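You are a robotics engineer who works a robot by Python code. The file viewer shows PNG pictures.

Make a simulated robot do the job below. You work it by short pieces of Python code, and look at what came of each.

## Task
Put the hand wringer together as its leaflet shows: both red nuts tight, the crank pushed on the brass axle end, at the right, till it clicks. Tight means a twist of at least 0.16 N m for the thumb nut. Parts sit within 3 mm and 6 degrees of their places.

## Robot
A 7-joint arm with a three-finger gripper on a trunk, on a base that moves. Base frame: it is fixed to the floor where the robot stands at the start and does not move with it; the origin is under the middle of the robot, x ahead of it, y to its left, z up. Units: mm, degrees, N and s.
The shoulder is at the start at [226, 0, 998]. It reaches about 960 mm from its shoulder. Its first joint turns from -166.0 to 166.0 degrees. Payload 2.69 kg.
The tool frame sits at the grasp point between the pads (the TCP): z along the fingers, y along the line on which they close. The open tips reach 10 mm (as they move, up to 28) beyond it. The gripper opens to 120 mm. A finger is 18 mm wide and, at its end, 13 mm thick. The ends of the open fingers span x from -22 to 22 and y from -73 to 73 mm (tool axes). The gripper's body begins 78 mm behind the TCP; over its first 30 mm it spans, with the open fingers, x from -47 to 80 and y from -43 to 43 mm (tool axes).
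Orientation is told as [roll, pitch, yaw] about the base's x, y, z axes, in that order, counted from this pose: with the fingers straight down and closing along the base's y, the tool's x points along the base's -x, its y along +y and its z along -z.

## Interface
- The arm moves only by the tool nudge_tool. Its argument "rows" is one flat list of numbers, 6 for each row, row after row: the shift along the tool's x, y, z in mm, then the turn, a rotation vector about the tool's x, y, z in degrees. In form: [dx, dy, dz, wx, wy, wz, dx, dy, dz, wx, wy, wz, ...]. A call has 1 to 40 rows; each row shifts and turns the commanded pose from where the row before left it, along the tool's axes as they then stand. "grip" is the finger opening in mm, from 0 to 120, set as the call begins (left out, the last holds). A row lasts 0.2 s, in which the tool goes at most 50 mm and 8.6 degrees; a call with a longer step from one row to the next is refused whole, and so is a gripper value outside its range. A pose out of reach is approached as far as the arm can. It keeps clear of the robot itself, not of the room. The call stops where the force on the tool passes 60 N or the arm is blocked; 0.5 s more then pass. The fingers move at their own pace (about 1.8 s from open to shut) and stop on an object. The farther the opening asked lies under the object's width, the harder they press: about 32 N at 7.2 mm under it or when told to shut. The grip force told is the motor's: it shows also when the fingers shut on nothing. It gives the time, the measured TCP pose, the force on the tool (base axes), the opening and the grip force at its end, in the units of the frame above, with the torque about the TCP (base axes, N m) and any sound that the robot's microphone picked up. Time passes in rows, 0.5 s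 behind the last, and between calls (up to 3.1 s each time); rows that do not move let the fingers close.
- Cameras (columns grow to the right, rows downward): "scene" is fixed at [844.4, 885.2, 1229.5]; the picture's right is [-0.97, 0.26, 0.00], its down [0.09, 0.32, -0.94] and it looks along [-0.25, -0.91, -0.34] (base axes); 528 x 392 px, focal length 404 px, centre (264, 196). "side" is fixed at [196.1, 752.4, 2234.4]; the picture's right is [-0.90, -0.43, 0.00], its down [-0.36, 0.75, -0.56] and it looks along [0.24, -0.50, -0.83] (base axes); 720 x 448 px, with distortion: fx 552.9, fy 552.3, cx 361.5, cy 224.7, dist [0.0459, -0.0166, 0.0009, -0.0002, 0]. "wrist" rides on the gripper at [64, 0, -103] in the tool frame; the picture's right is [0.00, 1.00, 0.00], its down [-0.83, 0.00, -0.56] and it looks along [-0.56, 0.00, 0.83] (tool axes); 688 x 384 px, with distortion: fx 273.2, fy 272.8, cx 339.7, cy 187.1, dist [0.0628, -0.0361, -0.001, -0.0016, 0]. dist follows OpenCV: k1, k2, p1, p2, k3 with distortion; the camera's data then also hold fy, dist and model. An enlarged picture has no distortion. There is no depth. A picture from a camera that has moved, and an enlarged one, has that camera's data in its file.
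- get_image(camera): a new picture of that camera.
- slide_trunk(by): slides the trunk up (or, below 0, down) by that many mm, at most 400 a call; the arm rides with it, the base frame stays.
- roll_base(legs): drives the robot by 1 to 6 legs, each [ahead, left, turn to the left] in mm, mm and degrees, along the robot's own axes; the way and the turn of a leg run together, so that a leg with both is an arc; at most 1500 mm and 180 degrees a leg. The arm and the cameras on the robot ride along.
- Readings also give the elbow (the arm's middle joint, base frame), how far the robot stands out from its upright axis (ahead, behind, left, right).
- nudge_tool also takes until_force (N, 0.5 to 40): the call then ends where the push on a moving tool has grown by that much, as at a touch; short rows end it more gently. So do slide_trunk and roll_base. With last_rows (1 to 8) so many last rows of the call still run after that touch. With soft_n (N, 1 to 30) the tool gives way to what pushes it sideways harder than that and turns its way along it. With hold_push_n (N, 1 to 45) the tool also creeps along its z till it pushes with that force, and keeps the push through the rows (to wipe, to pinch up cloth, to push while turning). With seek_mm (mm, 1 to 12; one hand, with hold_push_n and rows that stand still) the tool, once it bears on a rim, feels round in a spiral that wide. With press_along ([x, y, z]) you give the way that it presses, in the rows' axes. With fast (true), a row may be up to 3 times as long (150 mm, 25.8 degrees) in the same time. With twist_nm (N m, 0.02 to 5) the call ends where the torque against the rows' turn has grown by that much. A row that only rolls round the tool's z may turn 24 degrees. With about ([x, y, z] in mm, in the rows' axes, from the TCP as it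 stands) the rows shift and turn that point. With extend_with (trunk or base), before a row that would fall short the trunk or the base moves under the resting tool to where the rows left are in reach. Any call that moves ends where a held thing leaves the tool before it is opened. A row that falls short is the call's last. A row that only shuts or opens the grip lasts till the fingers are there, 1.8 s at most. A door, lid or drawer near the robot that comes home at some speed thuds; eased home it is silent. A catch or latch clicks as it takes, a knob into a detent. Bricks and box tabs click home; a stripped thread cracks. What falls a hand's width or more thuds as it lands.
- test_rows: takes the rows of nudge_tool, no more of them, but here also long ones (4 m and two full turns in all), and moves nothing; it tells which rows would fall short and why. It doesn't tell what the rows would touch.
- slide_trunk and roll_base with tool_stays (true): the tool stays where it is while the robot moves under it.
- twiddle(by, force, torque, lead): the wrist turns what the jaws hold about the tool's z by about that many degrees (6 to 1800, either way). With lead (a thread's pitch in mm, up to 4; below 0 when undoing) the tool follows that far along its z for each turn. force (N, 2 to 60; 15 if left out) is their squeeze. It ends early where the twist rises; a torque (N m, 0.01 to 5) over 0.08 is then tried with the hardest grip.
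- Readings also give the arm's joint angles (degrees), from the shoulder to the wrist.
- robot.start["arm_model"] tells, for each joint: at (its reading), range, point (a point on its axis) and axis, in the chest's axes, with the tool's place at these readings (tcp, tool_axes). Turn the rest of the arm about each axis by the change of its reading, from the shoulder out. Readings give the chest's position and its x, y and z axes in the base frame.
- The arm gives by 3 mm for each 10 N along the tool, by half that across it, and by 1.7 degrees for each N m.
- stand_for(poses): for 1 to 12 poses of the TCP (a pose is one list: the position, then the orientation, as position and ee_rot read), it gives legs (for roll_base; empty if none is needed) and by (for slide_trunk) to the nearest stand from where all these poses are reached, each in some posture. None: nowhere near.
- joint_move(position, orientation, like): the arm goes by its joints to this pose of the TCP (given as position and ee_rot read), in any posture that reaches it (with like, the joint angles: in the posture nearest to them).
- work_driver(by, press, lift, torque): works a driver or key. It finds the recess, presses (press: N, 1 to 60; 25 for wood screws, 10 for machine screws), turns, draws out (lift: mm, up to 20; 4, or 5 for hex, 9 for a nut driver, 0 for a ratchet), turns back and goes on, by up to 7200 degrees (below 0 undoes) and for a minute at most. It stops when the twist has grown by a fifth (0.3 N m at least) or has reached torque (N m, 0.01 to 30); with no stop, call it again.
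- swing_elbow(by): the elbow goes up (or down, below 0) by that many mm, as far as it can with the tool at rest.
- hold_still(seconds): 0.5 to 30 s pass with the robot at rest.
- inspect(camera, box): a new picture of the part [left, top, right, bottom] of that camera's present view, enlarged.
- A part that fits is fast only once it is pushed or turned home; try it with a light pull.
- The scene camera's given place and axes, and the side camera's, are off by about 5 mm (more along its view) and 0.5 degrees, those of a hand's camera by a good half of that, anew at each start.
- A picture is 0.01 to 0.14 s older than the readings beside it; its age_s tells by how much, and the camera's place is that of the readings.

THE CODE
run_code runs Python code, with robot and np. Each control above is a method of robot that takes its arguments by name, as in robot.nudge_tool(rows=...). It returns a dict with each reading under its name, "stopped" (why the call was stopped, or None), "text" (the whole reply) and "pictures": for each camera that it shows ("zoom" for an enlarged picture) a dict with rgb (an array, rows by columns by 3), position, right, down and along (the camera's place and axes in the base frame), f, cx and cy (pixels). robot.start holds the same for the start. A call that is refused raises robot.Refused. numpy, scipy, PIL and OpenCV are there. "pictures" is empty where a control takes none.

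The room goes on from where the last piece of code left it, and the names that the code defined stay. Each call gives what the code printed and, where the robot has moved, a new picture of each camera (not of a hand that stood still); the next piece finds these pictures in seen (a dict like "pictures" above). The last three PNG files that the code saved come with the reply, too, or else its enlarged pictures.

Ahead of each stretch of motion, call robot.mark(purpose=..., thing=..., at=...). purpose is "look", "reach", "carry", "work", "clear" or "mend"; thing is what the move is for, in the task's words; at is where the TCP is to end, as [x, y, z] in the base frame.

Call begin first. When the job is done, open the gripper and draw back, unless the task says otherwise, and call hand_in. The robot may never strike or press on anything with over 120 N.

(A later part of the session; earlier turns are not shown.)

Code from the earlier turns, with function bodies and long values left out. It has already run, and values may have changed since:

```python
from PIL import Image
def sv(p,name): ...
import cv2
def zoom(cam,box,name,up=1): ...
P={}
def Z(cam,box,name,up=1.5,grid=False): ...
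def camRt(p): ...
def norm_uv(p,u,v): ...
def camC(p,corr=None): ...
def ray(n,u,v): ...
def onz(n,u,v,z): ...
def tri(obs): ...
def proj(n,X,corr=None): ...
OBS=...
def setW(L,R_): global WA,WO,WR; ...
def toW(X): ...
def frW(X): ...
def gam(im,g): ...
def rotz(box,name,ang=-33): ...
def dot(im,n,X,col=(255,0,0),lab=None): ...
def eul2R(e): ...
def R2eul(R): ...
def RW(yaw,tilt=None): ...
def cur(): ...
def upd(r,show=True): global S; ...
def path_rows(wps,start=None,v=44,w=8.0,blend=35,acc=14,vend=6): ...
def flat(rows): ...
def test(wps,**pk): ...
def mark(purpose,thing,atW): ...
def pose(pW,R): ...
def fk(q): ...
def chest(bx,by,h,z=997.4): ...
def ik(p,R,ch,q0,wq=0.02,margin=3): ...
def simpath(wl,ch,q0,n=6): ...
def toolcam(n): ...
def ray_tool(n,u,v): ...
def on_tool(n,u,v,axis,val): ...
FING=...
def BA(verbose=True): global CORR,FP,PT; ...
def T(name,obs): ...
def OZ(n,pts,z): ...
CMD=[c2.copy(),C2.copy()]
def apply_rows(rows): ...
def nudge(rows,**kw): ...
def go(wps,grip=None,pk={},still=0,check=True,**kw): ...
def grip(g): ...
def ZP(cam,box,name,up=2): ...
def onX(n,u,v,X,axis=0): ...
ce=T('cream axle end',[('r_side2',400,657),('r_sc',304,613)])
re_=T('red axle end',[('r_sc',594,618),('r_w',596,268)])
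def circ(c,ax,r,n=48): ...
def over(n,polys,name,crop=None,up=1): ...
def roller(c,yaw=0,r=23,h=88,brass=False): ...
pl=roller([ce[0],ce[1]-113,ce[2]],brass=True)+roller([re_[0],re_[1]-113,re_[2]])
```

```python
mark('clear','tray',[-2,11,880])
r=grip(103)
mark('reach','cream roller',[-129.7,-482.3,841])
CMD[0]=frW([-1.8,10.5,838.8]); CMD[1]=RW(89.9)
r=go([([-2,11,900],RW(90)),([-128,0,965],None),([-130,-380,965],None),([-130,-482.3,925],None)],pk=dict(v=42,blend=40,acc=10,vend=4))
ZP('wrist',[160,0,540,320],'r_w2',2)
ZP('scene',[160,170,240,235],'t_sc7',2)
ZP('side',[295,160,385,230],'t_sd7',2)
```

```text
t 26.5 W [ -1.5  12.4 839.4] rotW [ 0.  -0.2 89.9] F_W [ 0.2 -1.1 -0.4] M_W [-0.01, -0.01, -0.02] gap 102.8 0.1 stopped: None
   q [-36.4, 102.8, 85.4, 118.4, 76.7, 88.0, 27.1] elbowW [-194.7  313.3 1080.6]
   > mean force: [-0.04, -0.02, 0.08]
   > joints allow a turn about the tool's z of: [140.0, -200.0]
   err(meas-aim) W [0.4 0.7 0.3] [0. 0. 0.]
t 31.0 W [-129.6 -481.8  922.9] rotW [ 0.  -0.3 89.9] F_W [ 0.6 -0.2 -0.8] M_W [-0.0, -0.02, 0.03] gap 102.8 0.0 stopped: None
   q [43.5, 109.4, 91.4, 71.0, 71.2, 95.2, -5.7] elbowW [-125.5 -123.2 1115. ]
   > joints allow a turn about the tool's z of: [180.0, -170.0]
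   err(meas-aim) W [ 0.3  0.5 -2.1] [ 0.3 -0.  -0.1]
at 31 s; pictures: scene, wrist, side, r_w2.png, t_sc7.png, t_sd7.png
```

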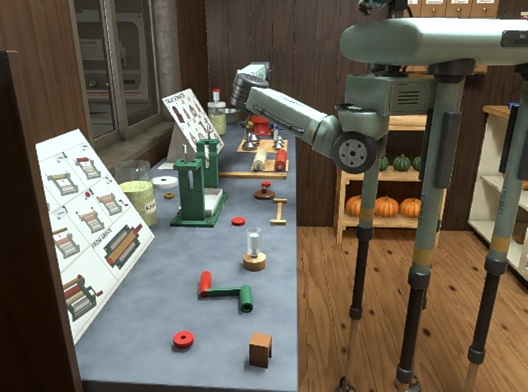

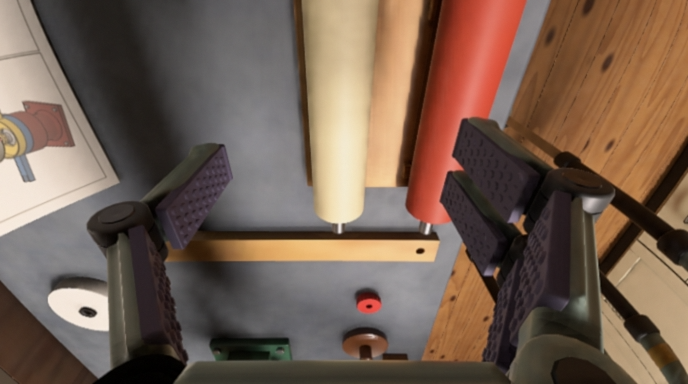

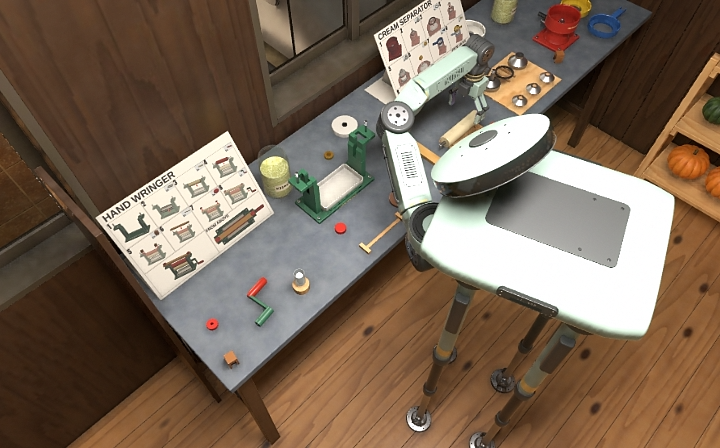

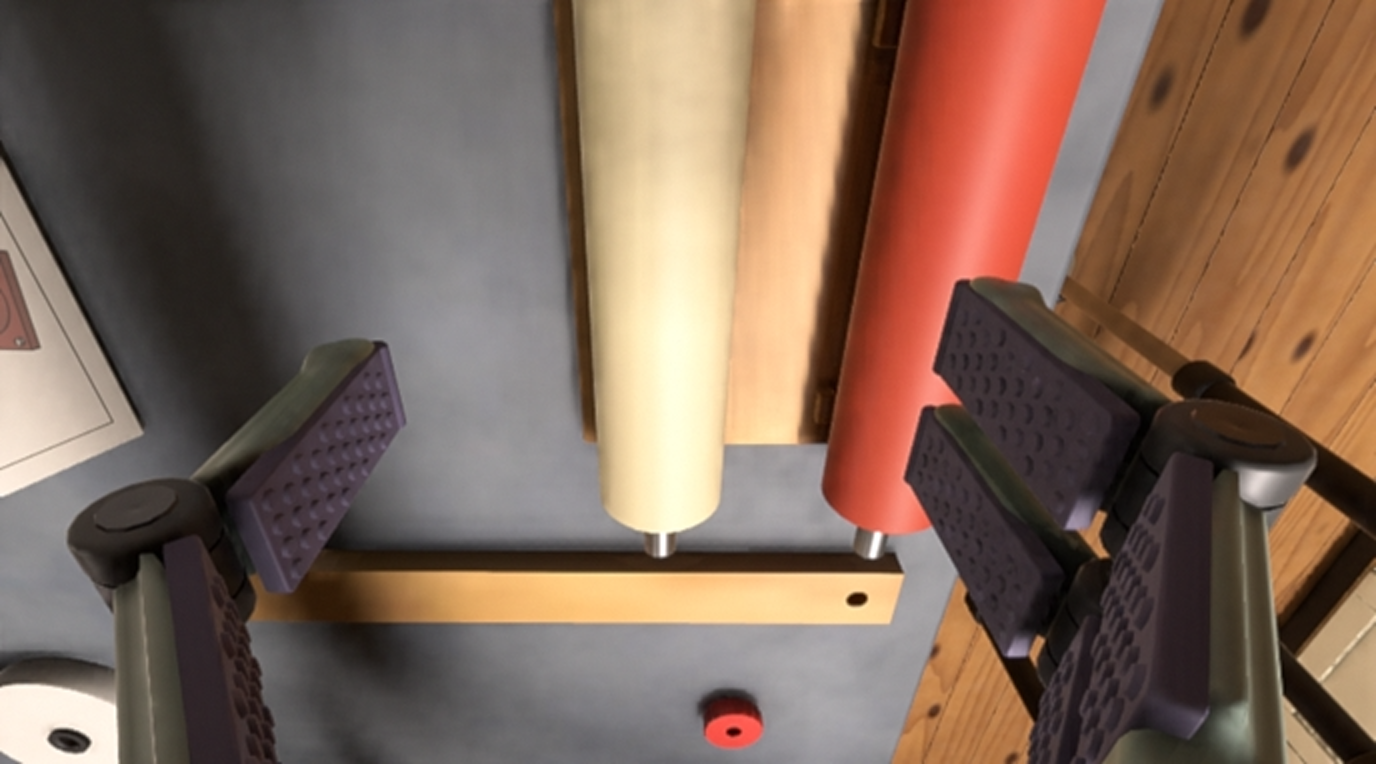

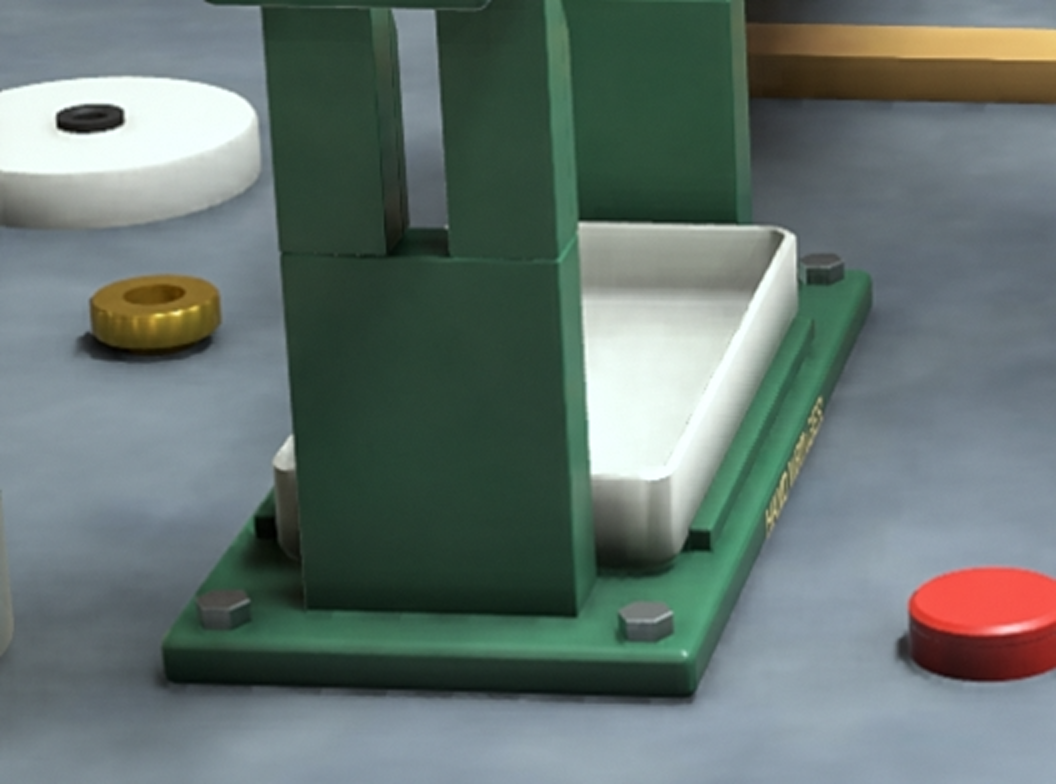

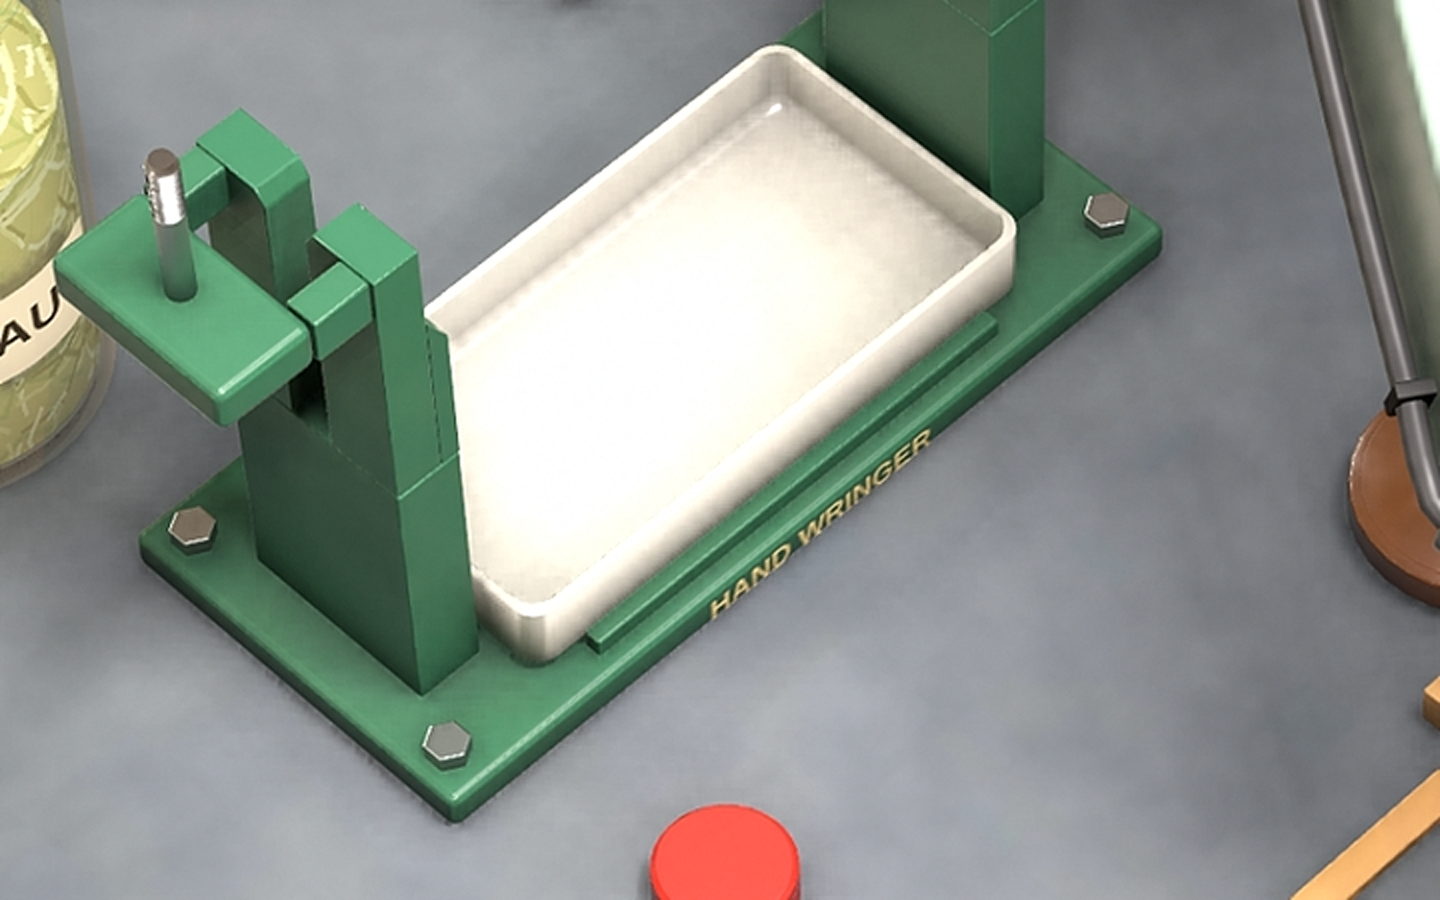

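```python
T('FL',[('t_sd7',533,606),('t_sc7',657,472)]); T('FR',[('t_sd7',1011,225),('t_sc7',790,232)]); OZ('t_sd7',[(775,47)],837)
OBS['nut1'].append(('r_w2',734,732)); OBS['barnear'].append(('r_w2',857,599)); OBS['disc'].append(('r_w2',68,739)); OBS['nut2'].append(('m_w',815,582))
OBS['creamax']=[('r_side2',400,657),('r_sc',304,613)]
FING+=[('m_w',927,310,1,1,1,84.5),('m_w',906,405,1,-1,1,84.5),('m_w',897,452,-1,1,1,84.5),('m_w',879,529,-1,-1,1,84.5),('m_w',409,381,0,1,-1,84.5),('m_w',426,477,0,-1,-1,84.5),
 ('m_sc',624,746,-1,-1,1,84.5),('m_sc',276,722,0,-1,-1,84.5),('m_sc',306,700,0,1,-1,84.5)]
cmdW=None
BA()
ce=toW(PT['creamax']); re_=toW(PT['redax'])
over('r_w2',roller([ce[0],ce[1]-113,ce[2]],r=22,brass=True)+roller([re_[0],re_[1]-113,re_[2]],r=22),'a.png')
```

```text
FL W [-42.5  81.3 836.9] [0.3, 0.3]
FR W [-43.3 -84.2 836.7] [0.8, 0.8]
[[41.2, -83.5]]
cost 46.60057864827393 finger [ 8.7 13.1 42.6 19.1 53.8 13.8] [84.5, 106]
scene [0.86, -2.01, -4.63, 0.15, -0.1, 0.04]
side [-1.08, -5.8, -1.89, 0.12, -0.3, -0.11]
wrist [-1.55, -0.16, 5.34, 0.21, -0.44, 0.21]
W [ 731.6 -199.7    0. ] -19.36 was (array([ 732.6, -199.6,    0. ]), np.float64(-19.248632362161064))
bFL [-45.6 114.3 818.8] [0.4, 0.2, 0.3]
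bBL [ 46.4 114.6 818.8] [0.2, 0.2]
bFR [ -45.6 -115.6  818.8] [0.2, 0.1, 0.2]
sLtop [   0.   140.2 1023.9] [0.1, 0.1]
sLbase [  0.  140.3 978.3] [0.2, 0.2]
sRbase [   0.  -140.3  978.3] [0.2, 0.2]
cap [-116.9   89.6  814. ] [0.1, 0.7, 0.7]
nut1 [-169.8 -222.9  817.1] [0.5, 0.9, 0.4, 0.9]
barfar [  61.7 -323.4  817.3] [0.1, 0.1]
gold [121.6 -87.8 815.5] [0.3, 0.3]
disc [ 178.8 -219.6  820.9] [0.3, 0.3, 0.3]
knob [-171.1 -121.9  834.4] [0.5, 0.5]
nut2 [-93.7 560.7 817. ] [0.2, 0.2, 0.4, 0.4, 0.4]
A [-204.5  572.4  841.1] [0.2, 0.2]
B [-232.3  577.1  841. ] [0.6, 0.6]
C [-227.3  601.8  841.1] [0.1, 0.1]
D [-200.1  596.8  841.1] [0.0, 0.0]
sb1 [ -130.5 -1088.3   818.6] [0.1, 0.1]
sb2 [ -130.9 -1202.2   818.6] [0.0, 0.0]
brd [-239.3 -560.7  808.3] [0.1, 0.1]
redax [-211.  -367.1  831.2] [0.1, 0.1]
barnear [-217.5 -323.1  817.3] [0.5, 0.4, 0.5]
sock [-183.   473.8  813.9] [0.0, 0.0]
hnear [-100.9  438.8  813.8] [0.3, 0.3]
b2a [ -156.1 -1021.1   841.1] [0.2, 0.2]
b2b [ -175.  -1041.7   841.2] [0.1, 0.1]
creamax [-129.5 -368.1  830.5] [0.2, 0.2]
at 31 s; pictures: a.png
```

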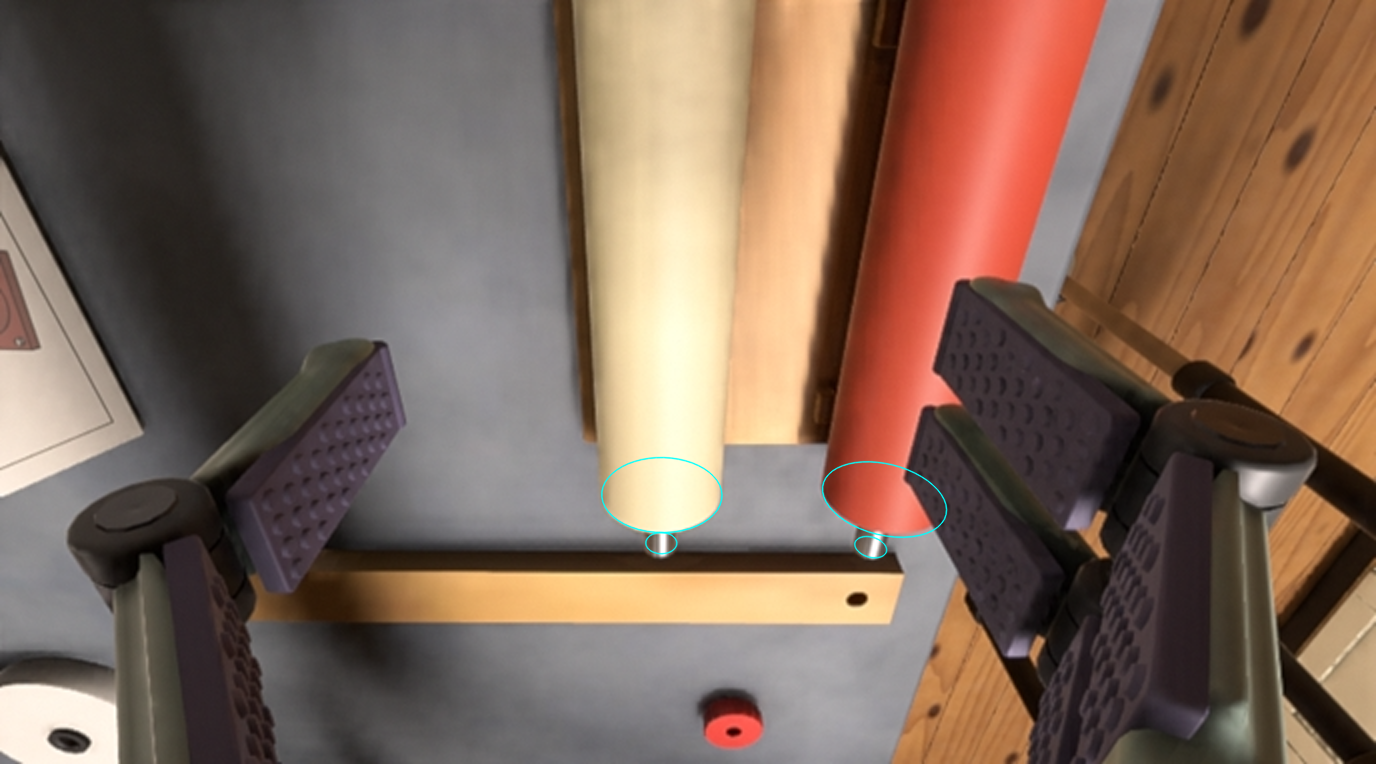

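```python
mark('reach','cream roller',[-129.5,-481.4,843])
r=go([([-129.7,-481.7,844],RW(90))],grip=62,pk=dict(v=20,acc=6,vend=3))
if r and not r['stopped'] and abs(r['force'][2])<3:
    r=grip(30)
    ZP('wrist',[160,0,540,320],'r_w3',2)
    ZP('side',[420,95,510,165],'r_sd3',2)
```

```text
t 32.8 W [-130.2 -480.7  844. ] rotW [ 0.  -0.3 90.1] F_W [ 0.2 -0.2  0. ] M_W [0.01, 0.03, -0.03] gap 62.2 0.0 stopped: None
   q [42.1, 103.8, 95.2, 76.2, 75.3, 88.5, -8.1] elbowW [-111.  -119.5 1079.2]
   > joints allow a turn about the tool's z of: [180.0, -170.0]
   err(meas-aim) W [-0.5  1.   0. ] [0.3 0.  0.1]
t 33.7 W [-130.2 -480.7  844.4] rotW [ 0.  -0.2 90.1] F_W [0.5 0.9 0.4] M_W [-0.15, -0.01, -0.03] gap 43.4 31.3 stopped: None
   q [42.1, 103.9, 95.2, 76.2, 75.3, 88.5, -8.1] elbowW [-111.  -119.5 1079.2]
   > mean force: [0.07, -0.07, 0.48]
   > joints allow a turn about the tool's z of: [180.0, -170.0]
   err(meas-aim) W [-0.5  1.   0.4] [0.2 0.  0.1]
at 34 s; pictures: scene, wrist, side, r_w3.png, r_sd3.png
```

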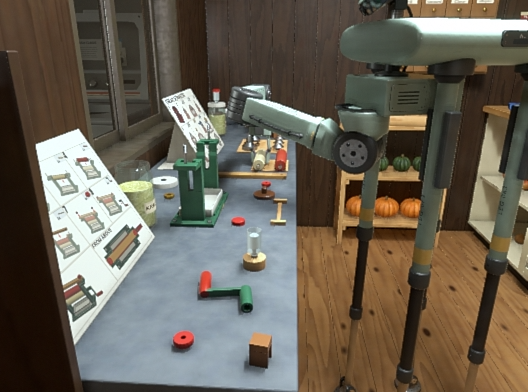

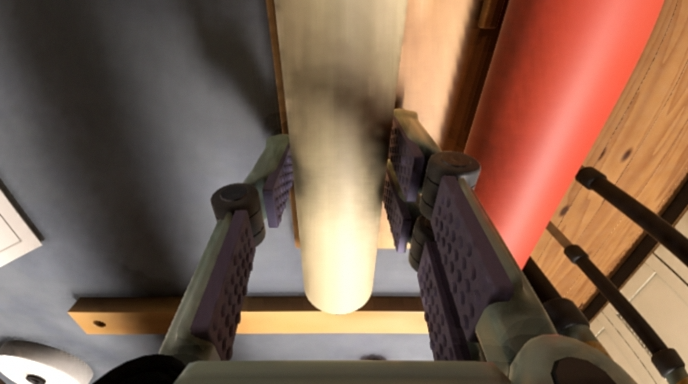

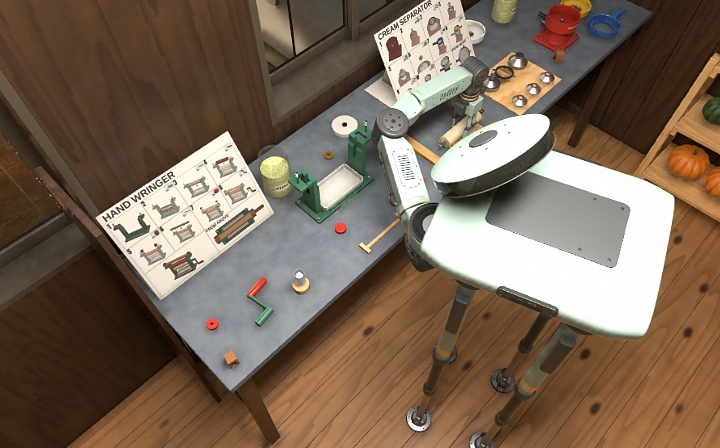

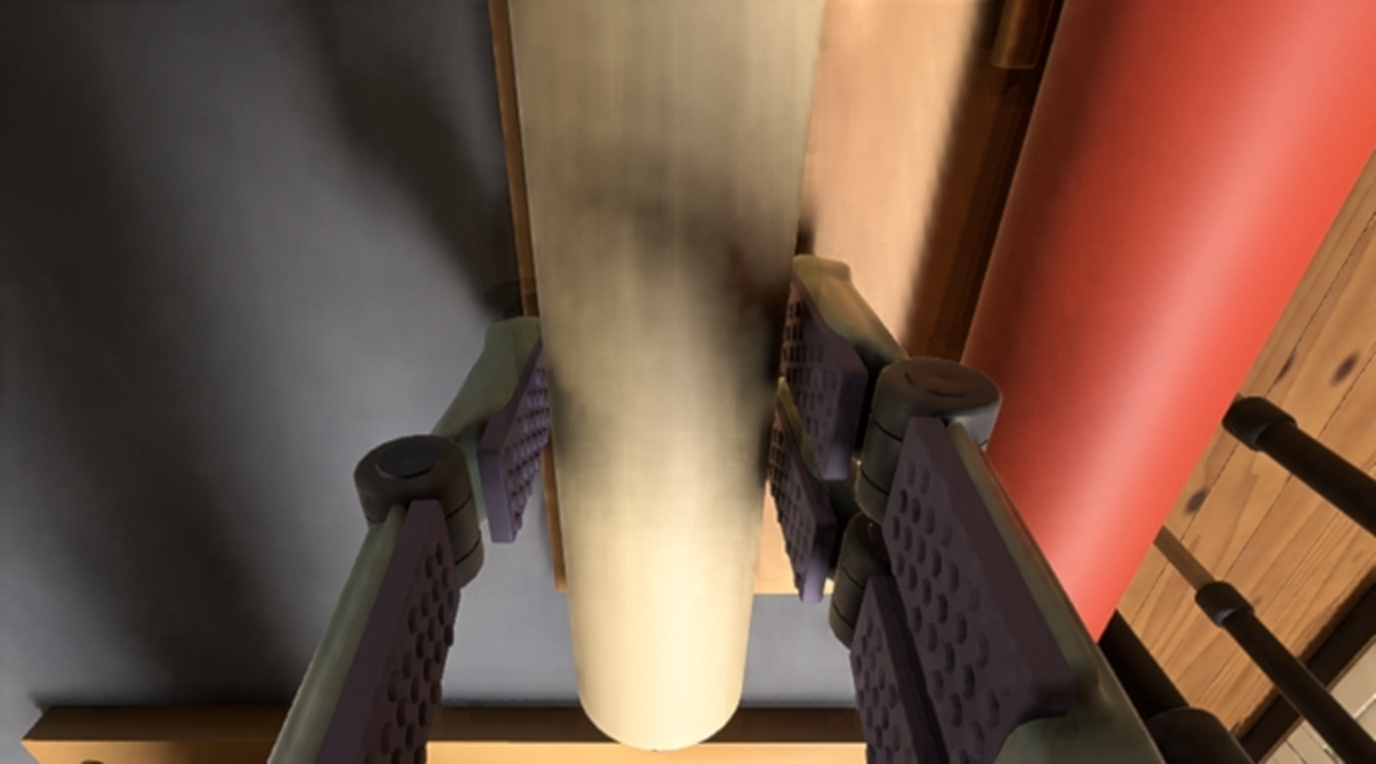

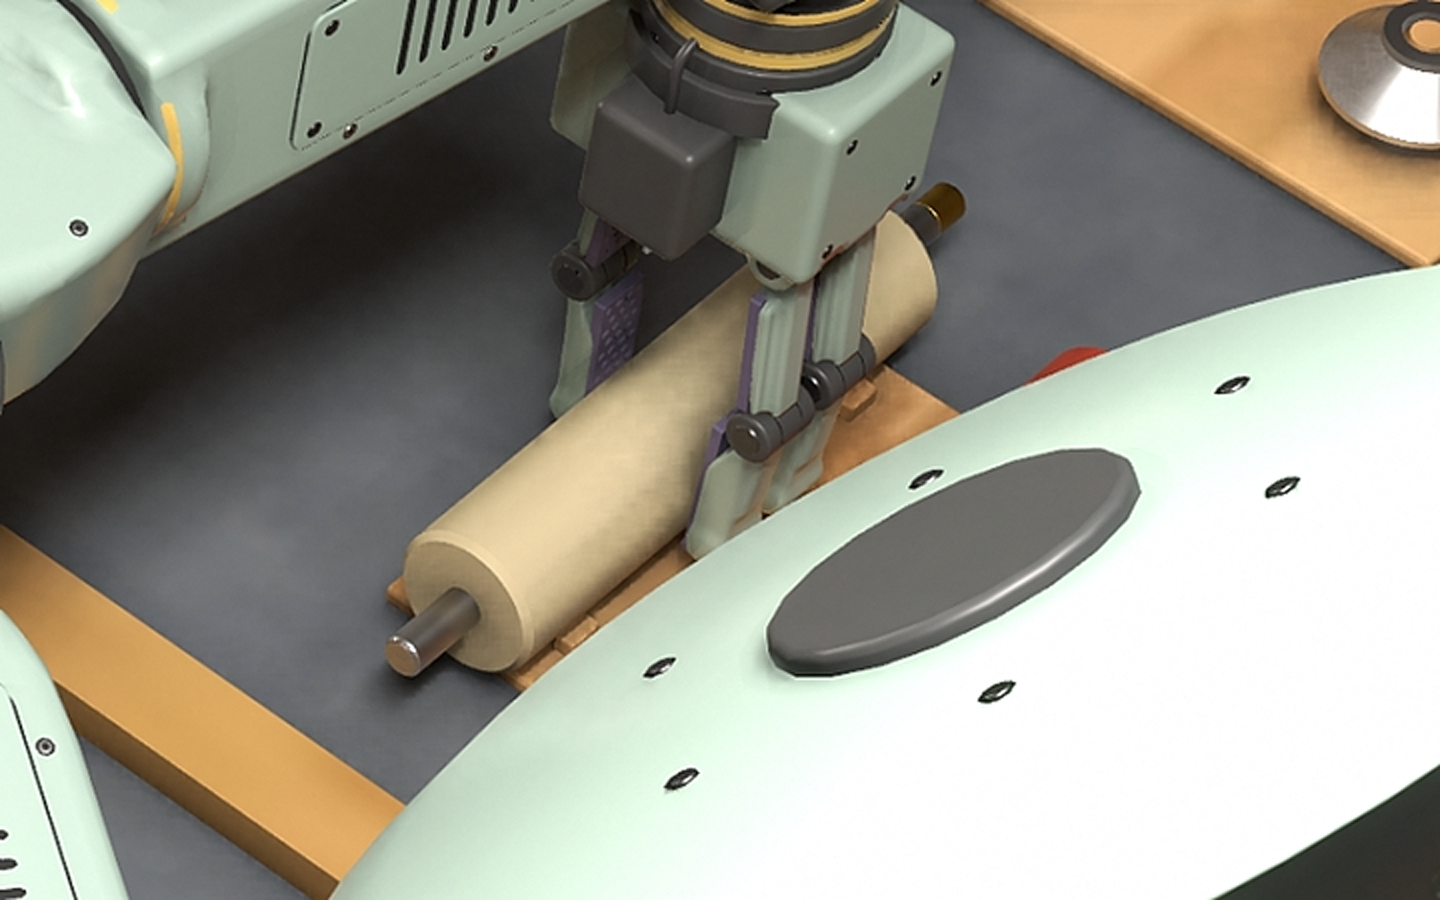

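```python
mark('carry','cream roller',[0,0.5,918])
r=go([([-129.7,-478,915],RW(90)),([-110,-200,1016],None),([-85,1.5,1016],None),([0,1.5,1016],None),([0,1.5,1008],None)],pk=dict(v=34,blend=45,acc=7,vend=3))
ZP('wrist',[160,0,540,320],'r_w4',2)
ZP('scene',[165,125,235,195],'r_sc4',2)
ZP('side',[290,115,390,205],'r_sd4',2)
```

```text
t 39.0 W [   1.7    3.  1007.6] rotW [ 0.  -0.3 90.1] F_W [-0.4 -0.1 -5.1] M_W [0.0, -0.04, 0.05] gap 43.4 31.5 stopped: None
   q [-31.1, 107.4, 65.1, 105.6, 65.5, 108.0, 27.1] elbowW [-181.1  289.5 1117.9]
   > joints allow a turn about the tool's z of: [140.0, -200.0]
   err(meas-aim) W [ 1.7  1.5 -0.4] [0.3 0.  0.1]
at 39 s; pictures: scene, wrist, side, r_w4.png, r_sc4.png, r_sd4.png
```

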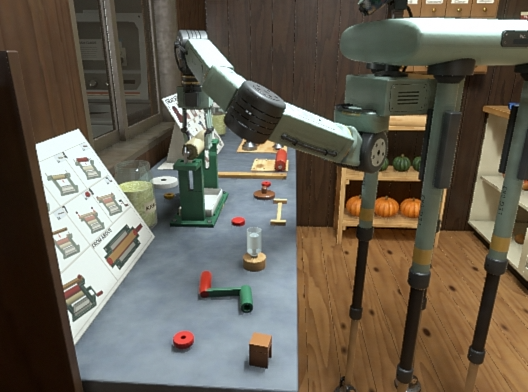

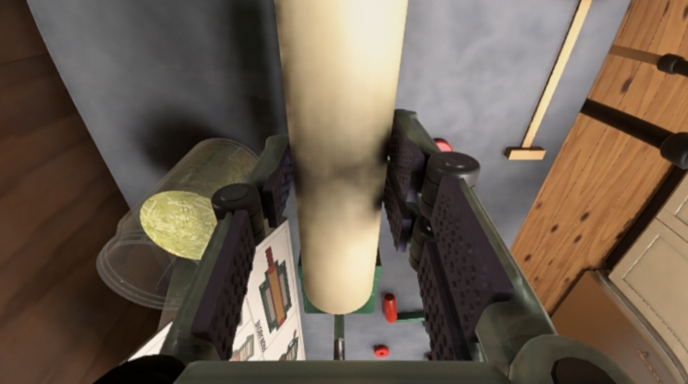

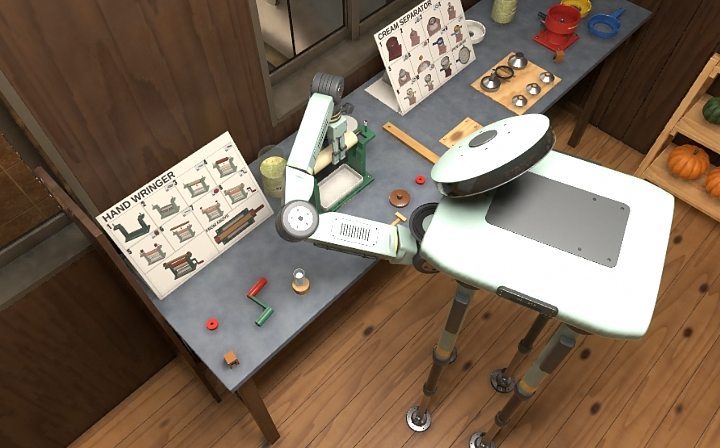

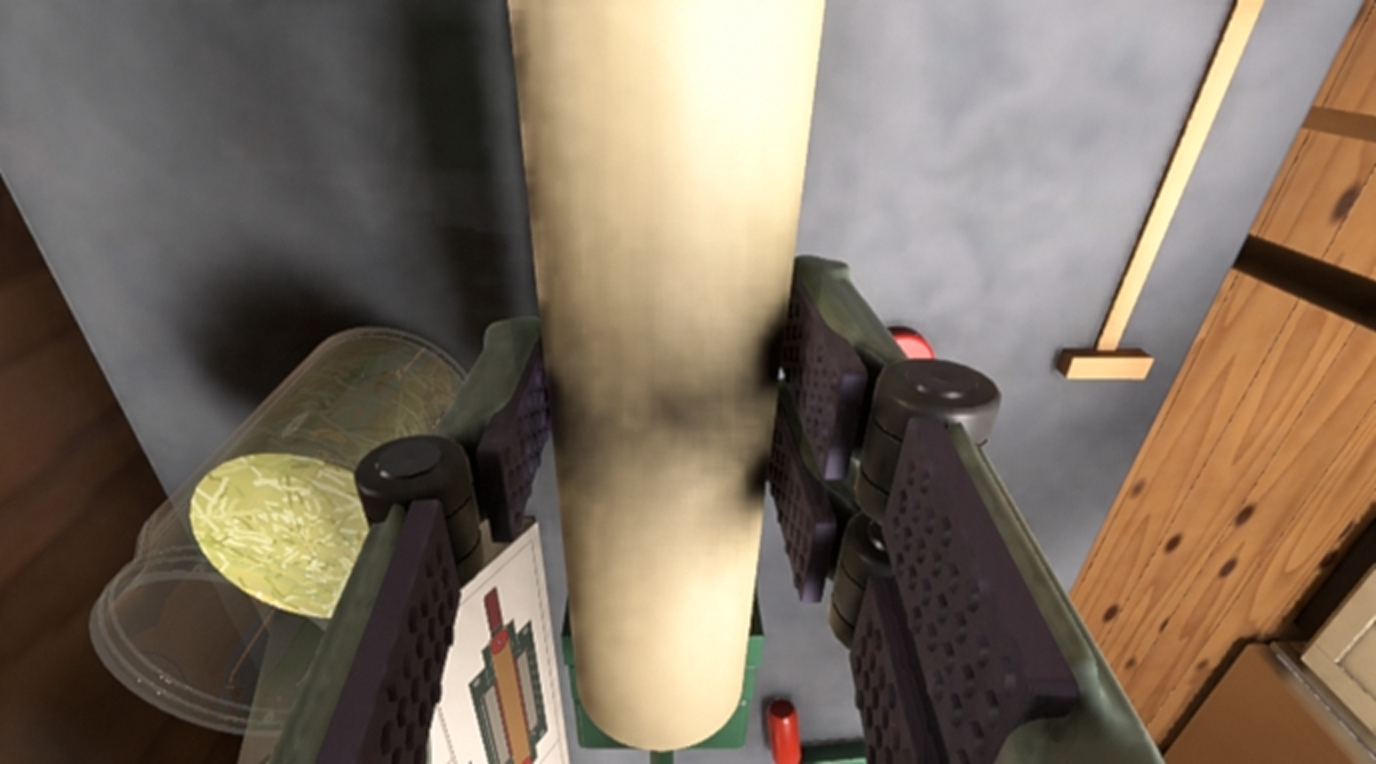

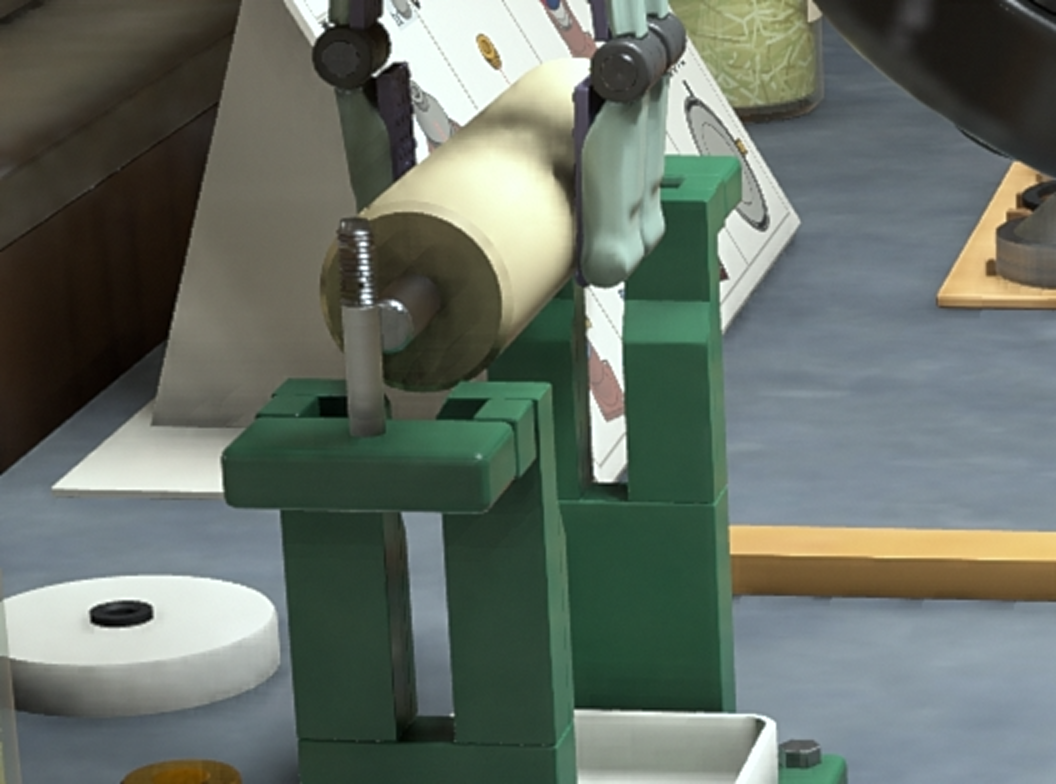

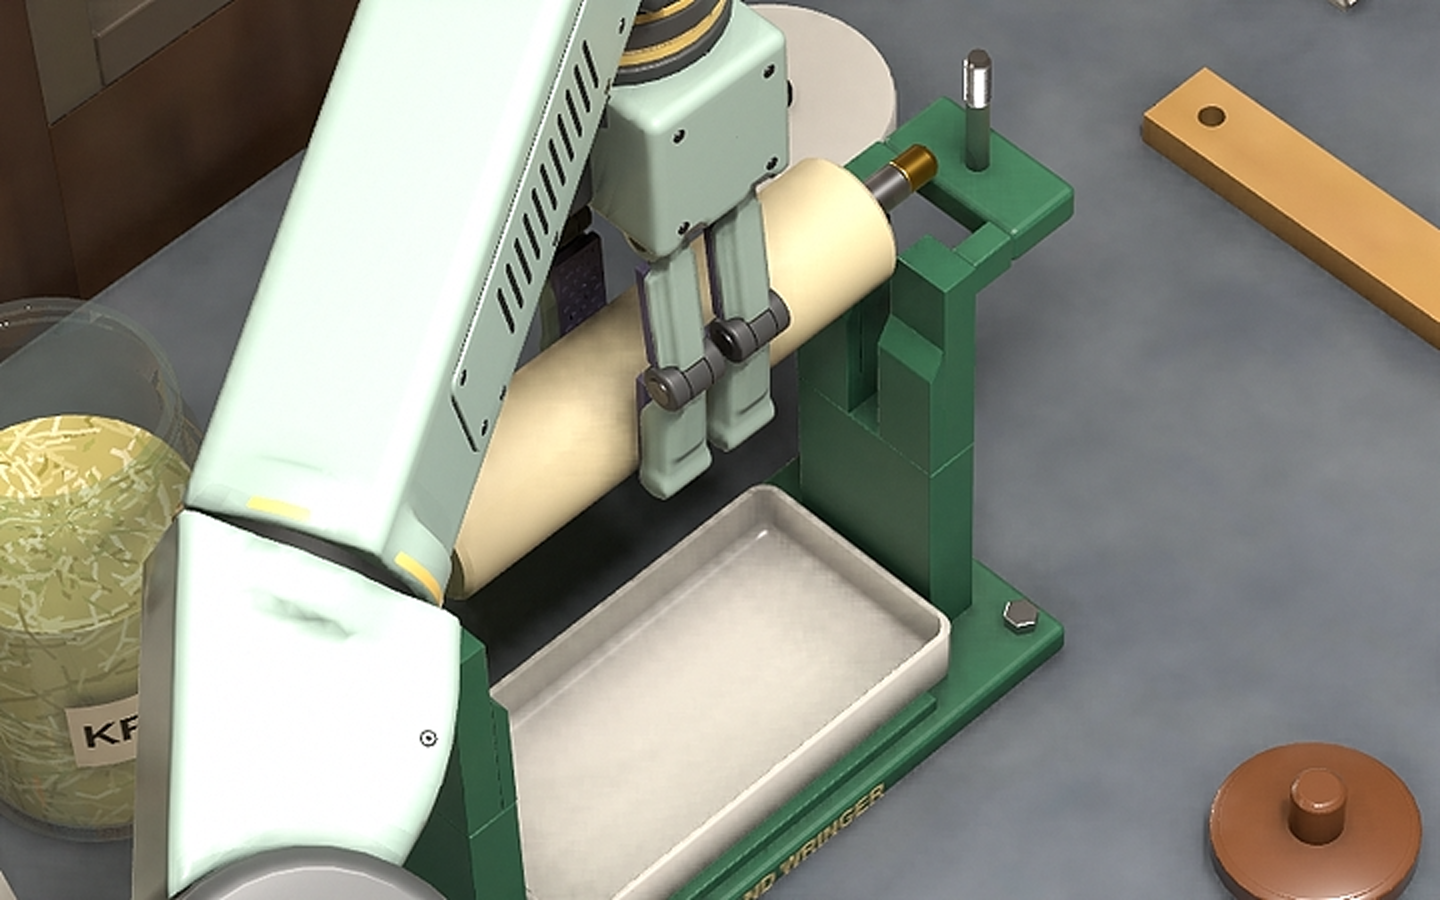

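```python
print('left end',onX('r_sc4',389,326,115,1),'face',onX('r_sc4',412,301,90.5,1))
zc=993.5
OZ('r_sd4',[(905,175),(923,160)],zc)
print('window'); OZ('r_sd4',[(892,142),(1010,238),(984,222),(958,250),(930,236)],978)
c=[1.2,2.0,zc]
pl=roller(c,r=22,brass=True)+[[[6.7,s*108,897],[6.7,s*108,972],[10,s*108,978]] for s in (1,-1)]+[[[-6.7,s*108,897],[-6.7,s*108,972],[-10,s*108,978]] for s in (1,-1)]
over('r_sc4',pl,'a.png',crop=[200,40,800,560],up=2); over('r_sd4',pl,'b.png',crop=[740,30,1100,400],up=2.5); over('r_w4',pl,'c.png',crop=[500,560,820,764],up=3)
```

```text
left end [  0.8 115.  995. ] face [  1.8  90.5 994.7]
[[2.6, -111.0], [3.0, -119.2]]
window
[[25.4, -128.3], [-28.3, -125.3], [-18.1, -124.4], [-20.4, -110.6], [-10.3, -108.7]]
at 39 s; pictures: a.png, b.png, c.png
```

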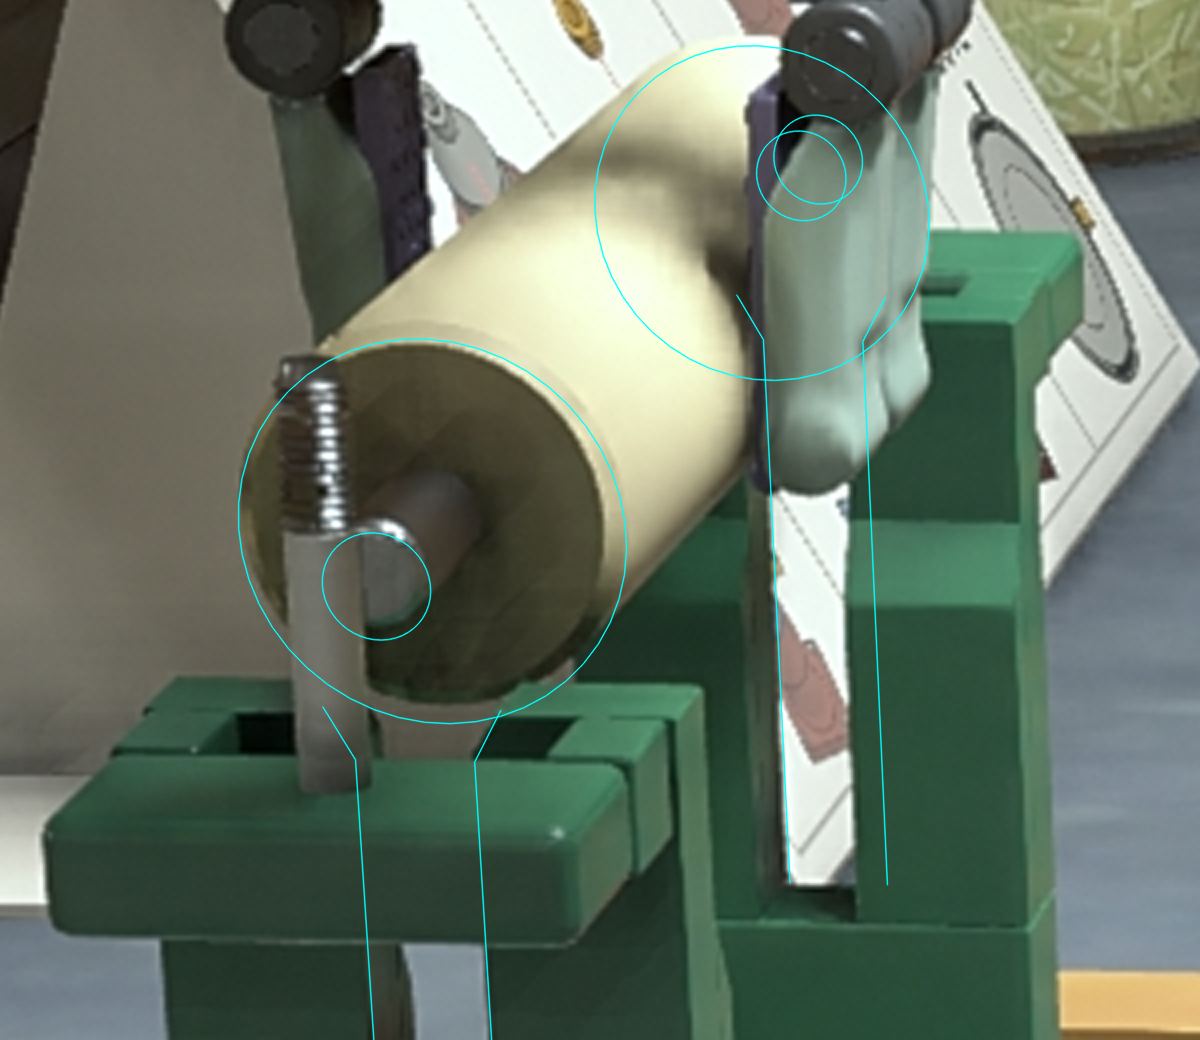

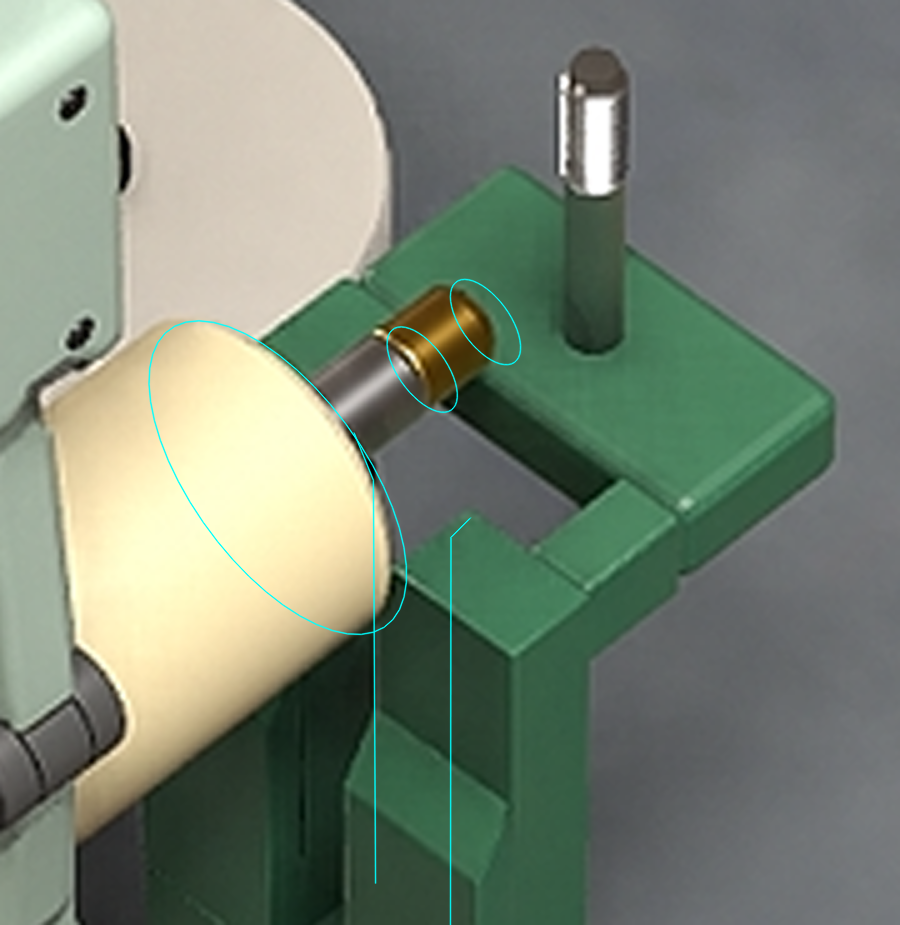

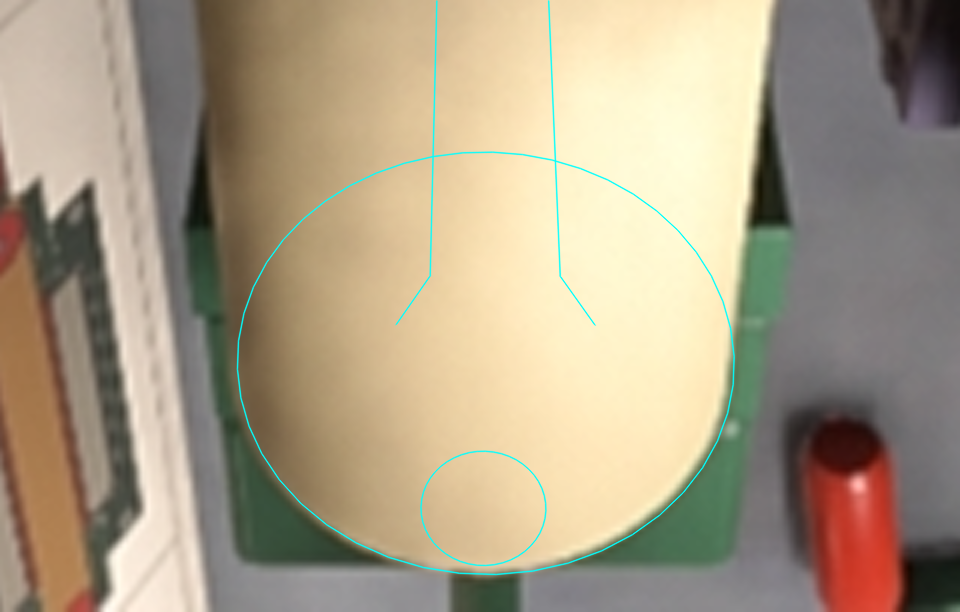

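```python
r=go([([-1.4,0.5,998],RW(90.0)),([-1.4,0,965],None),([-1.4,-1.0,950],None),([-1.4,-1.0,912],None)],pk=dict(v=5,acc=3,vend=2,blend=3),until_force=7)
ZP('scene',[165,135,235,205],'r_sc5',2)
ZP('side',[290,125,390,215],'r_sd5',2)
```

```text
t 43.3 W [  0.9   0.6 928.7] rotW [ 0.  -0.2 90.1] F_W [-1.   0.3 -5.5] M_W [0.01, 0.03, 0.02] gap 43.4 31.9 stopped: stopped in row 19: the force on the tool changed by as much as was asked; the commanded pose now lies on the row's line, as far along as the tool got
   q [-33.7, 105.1, 74.1, 113.1, 69.8, 98.2, 26.3] elbowW [-188.3  302.9 1102.3]
   > joints allow a turn about the tool's z of: [150.0, -200.0]
   > stopped in row 19: the force on the tool changed by as much as was asked; the commanded pose now lies on the row's line, as far along as the tool got
   err(meas-aim) W [0. 0. 0.] [0. 0. 0.]
at 43 s; pictures: scene, wrist, side, r_sc5.png, r_sd5.png
```

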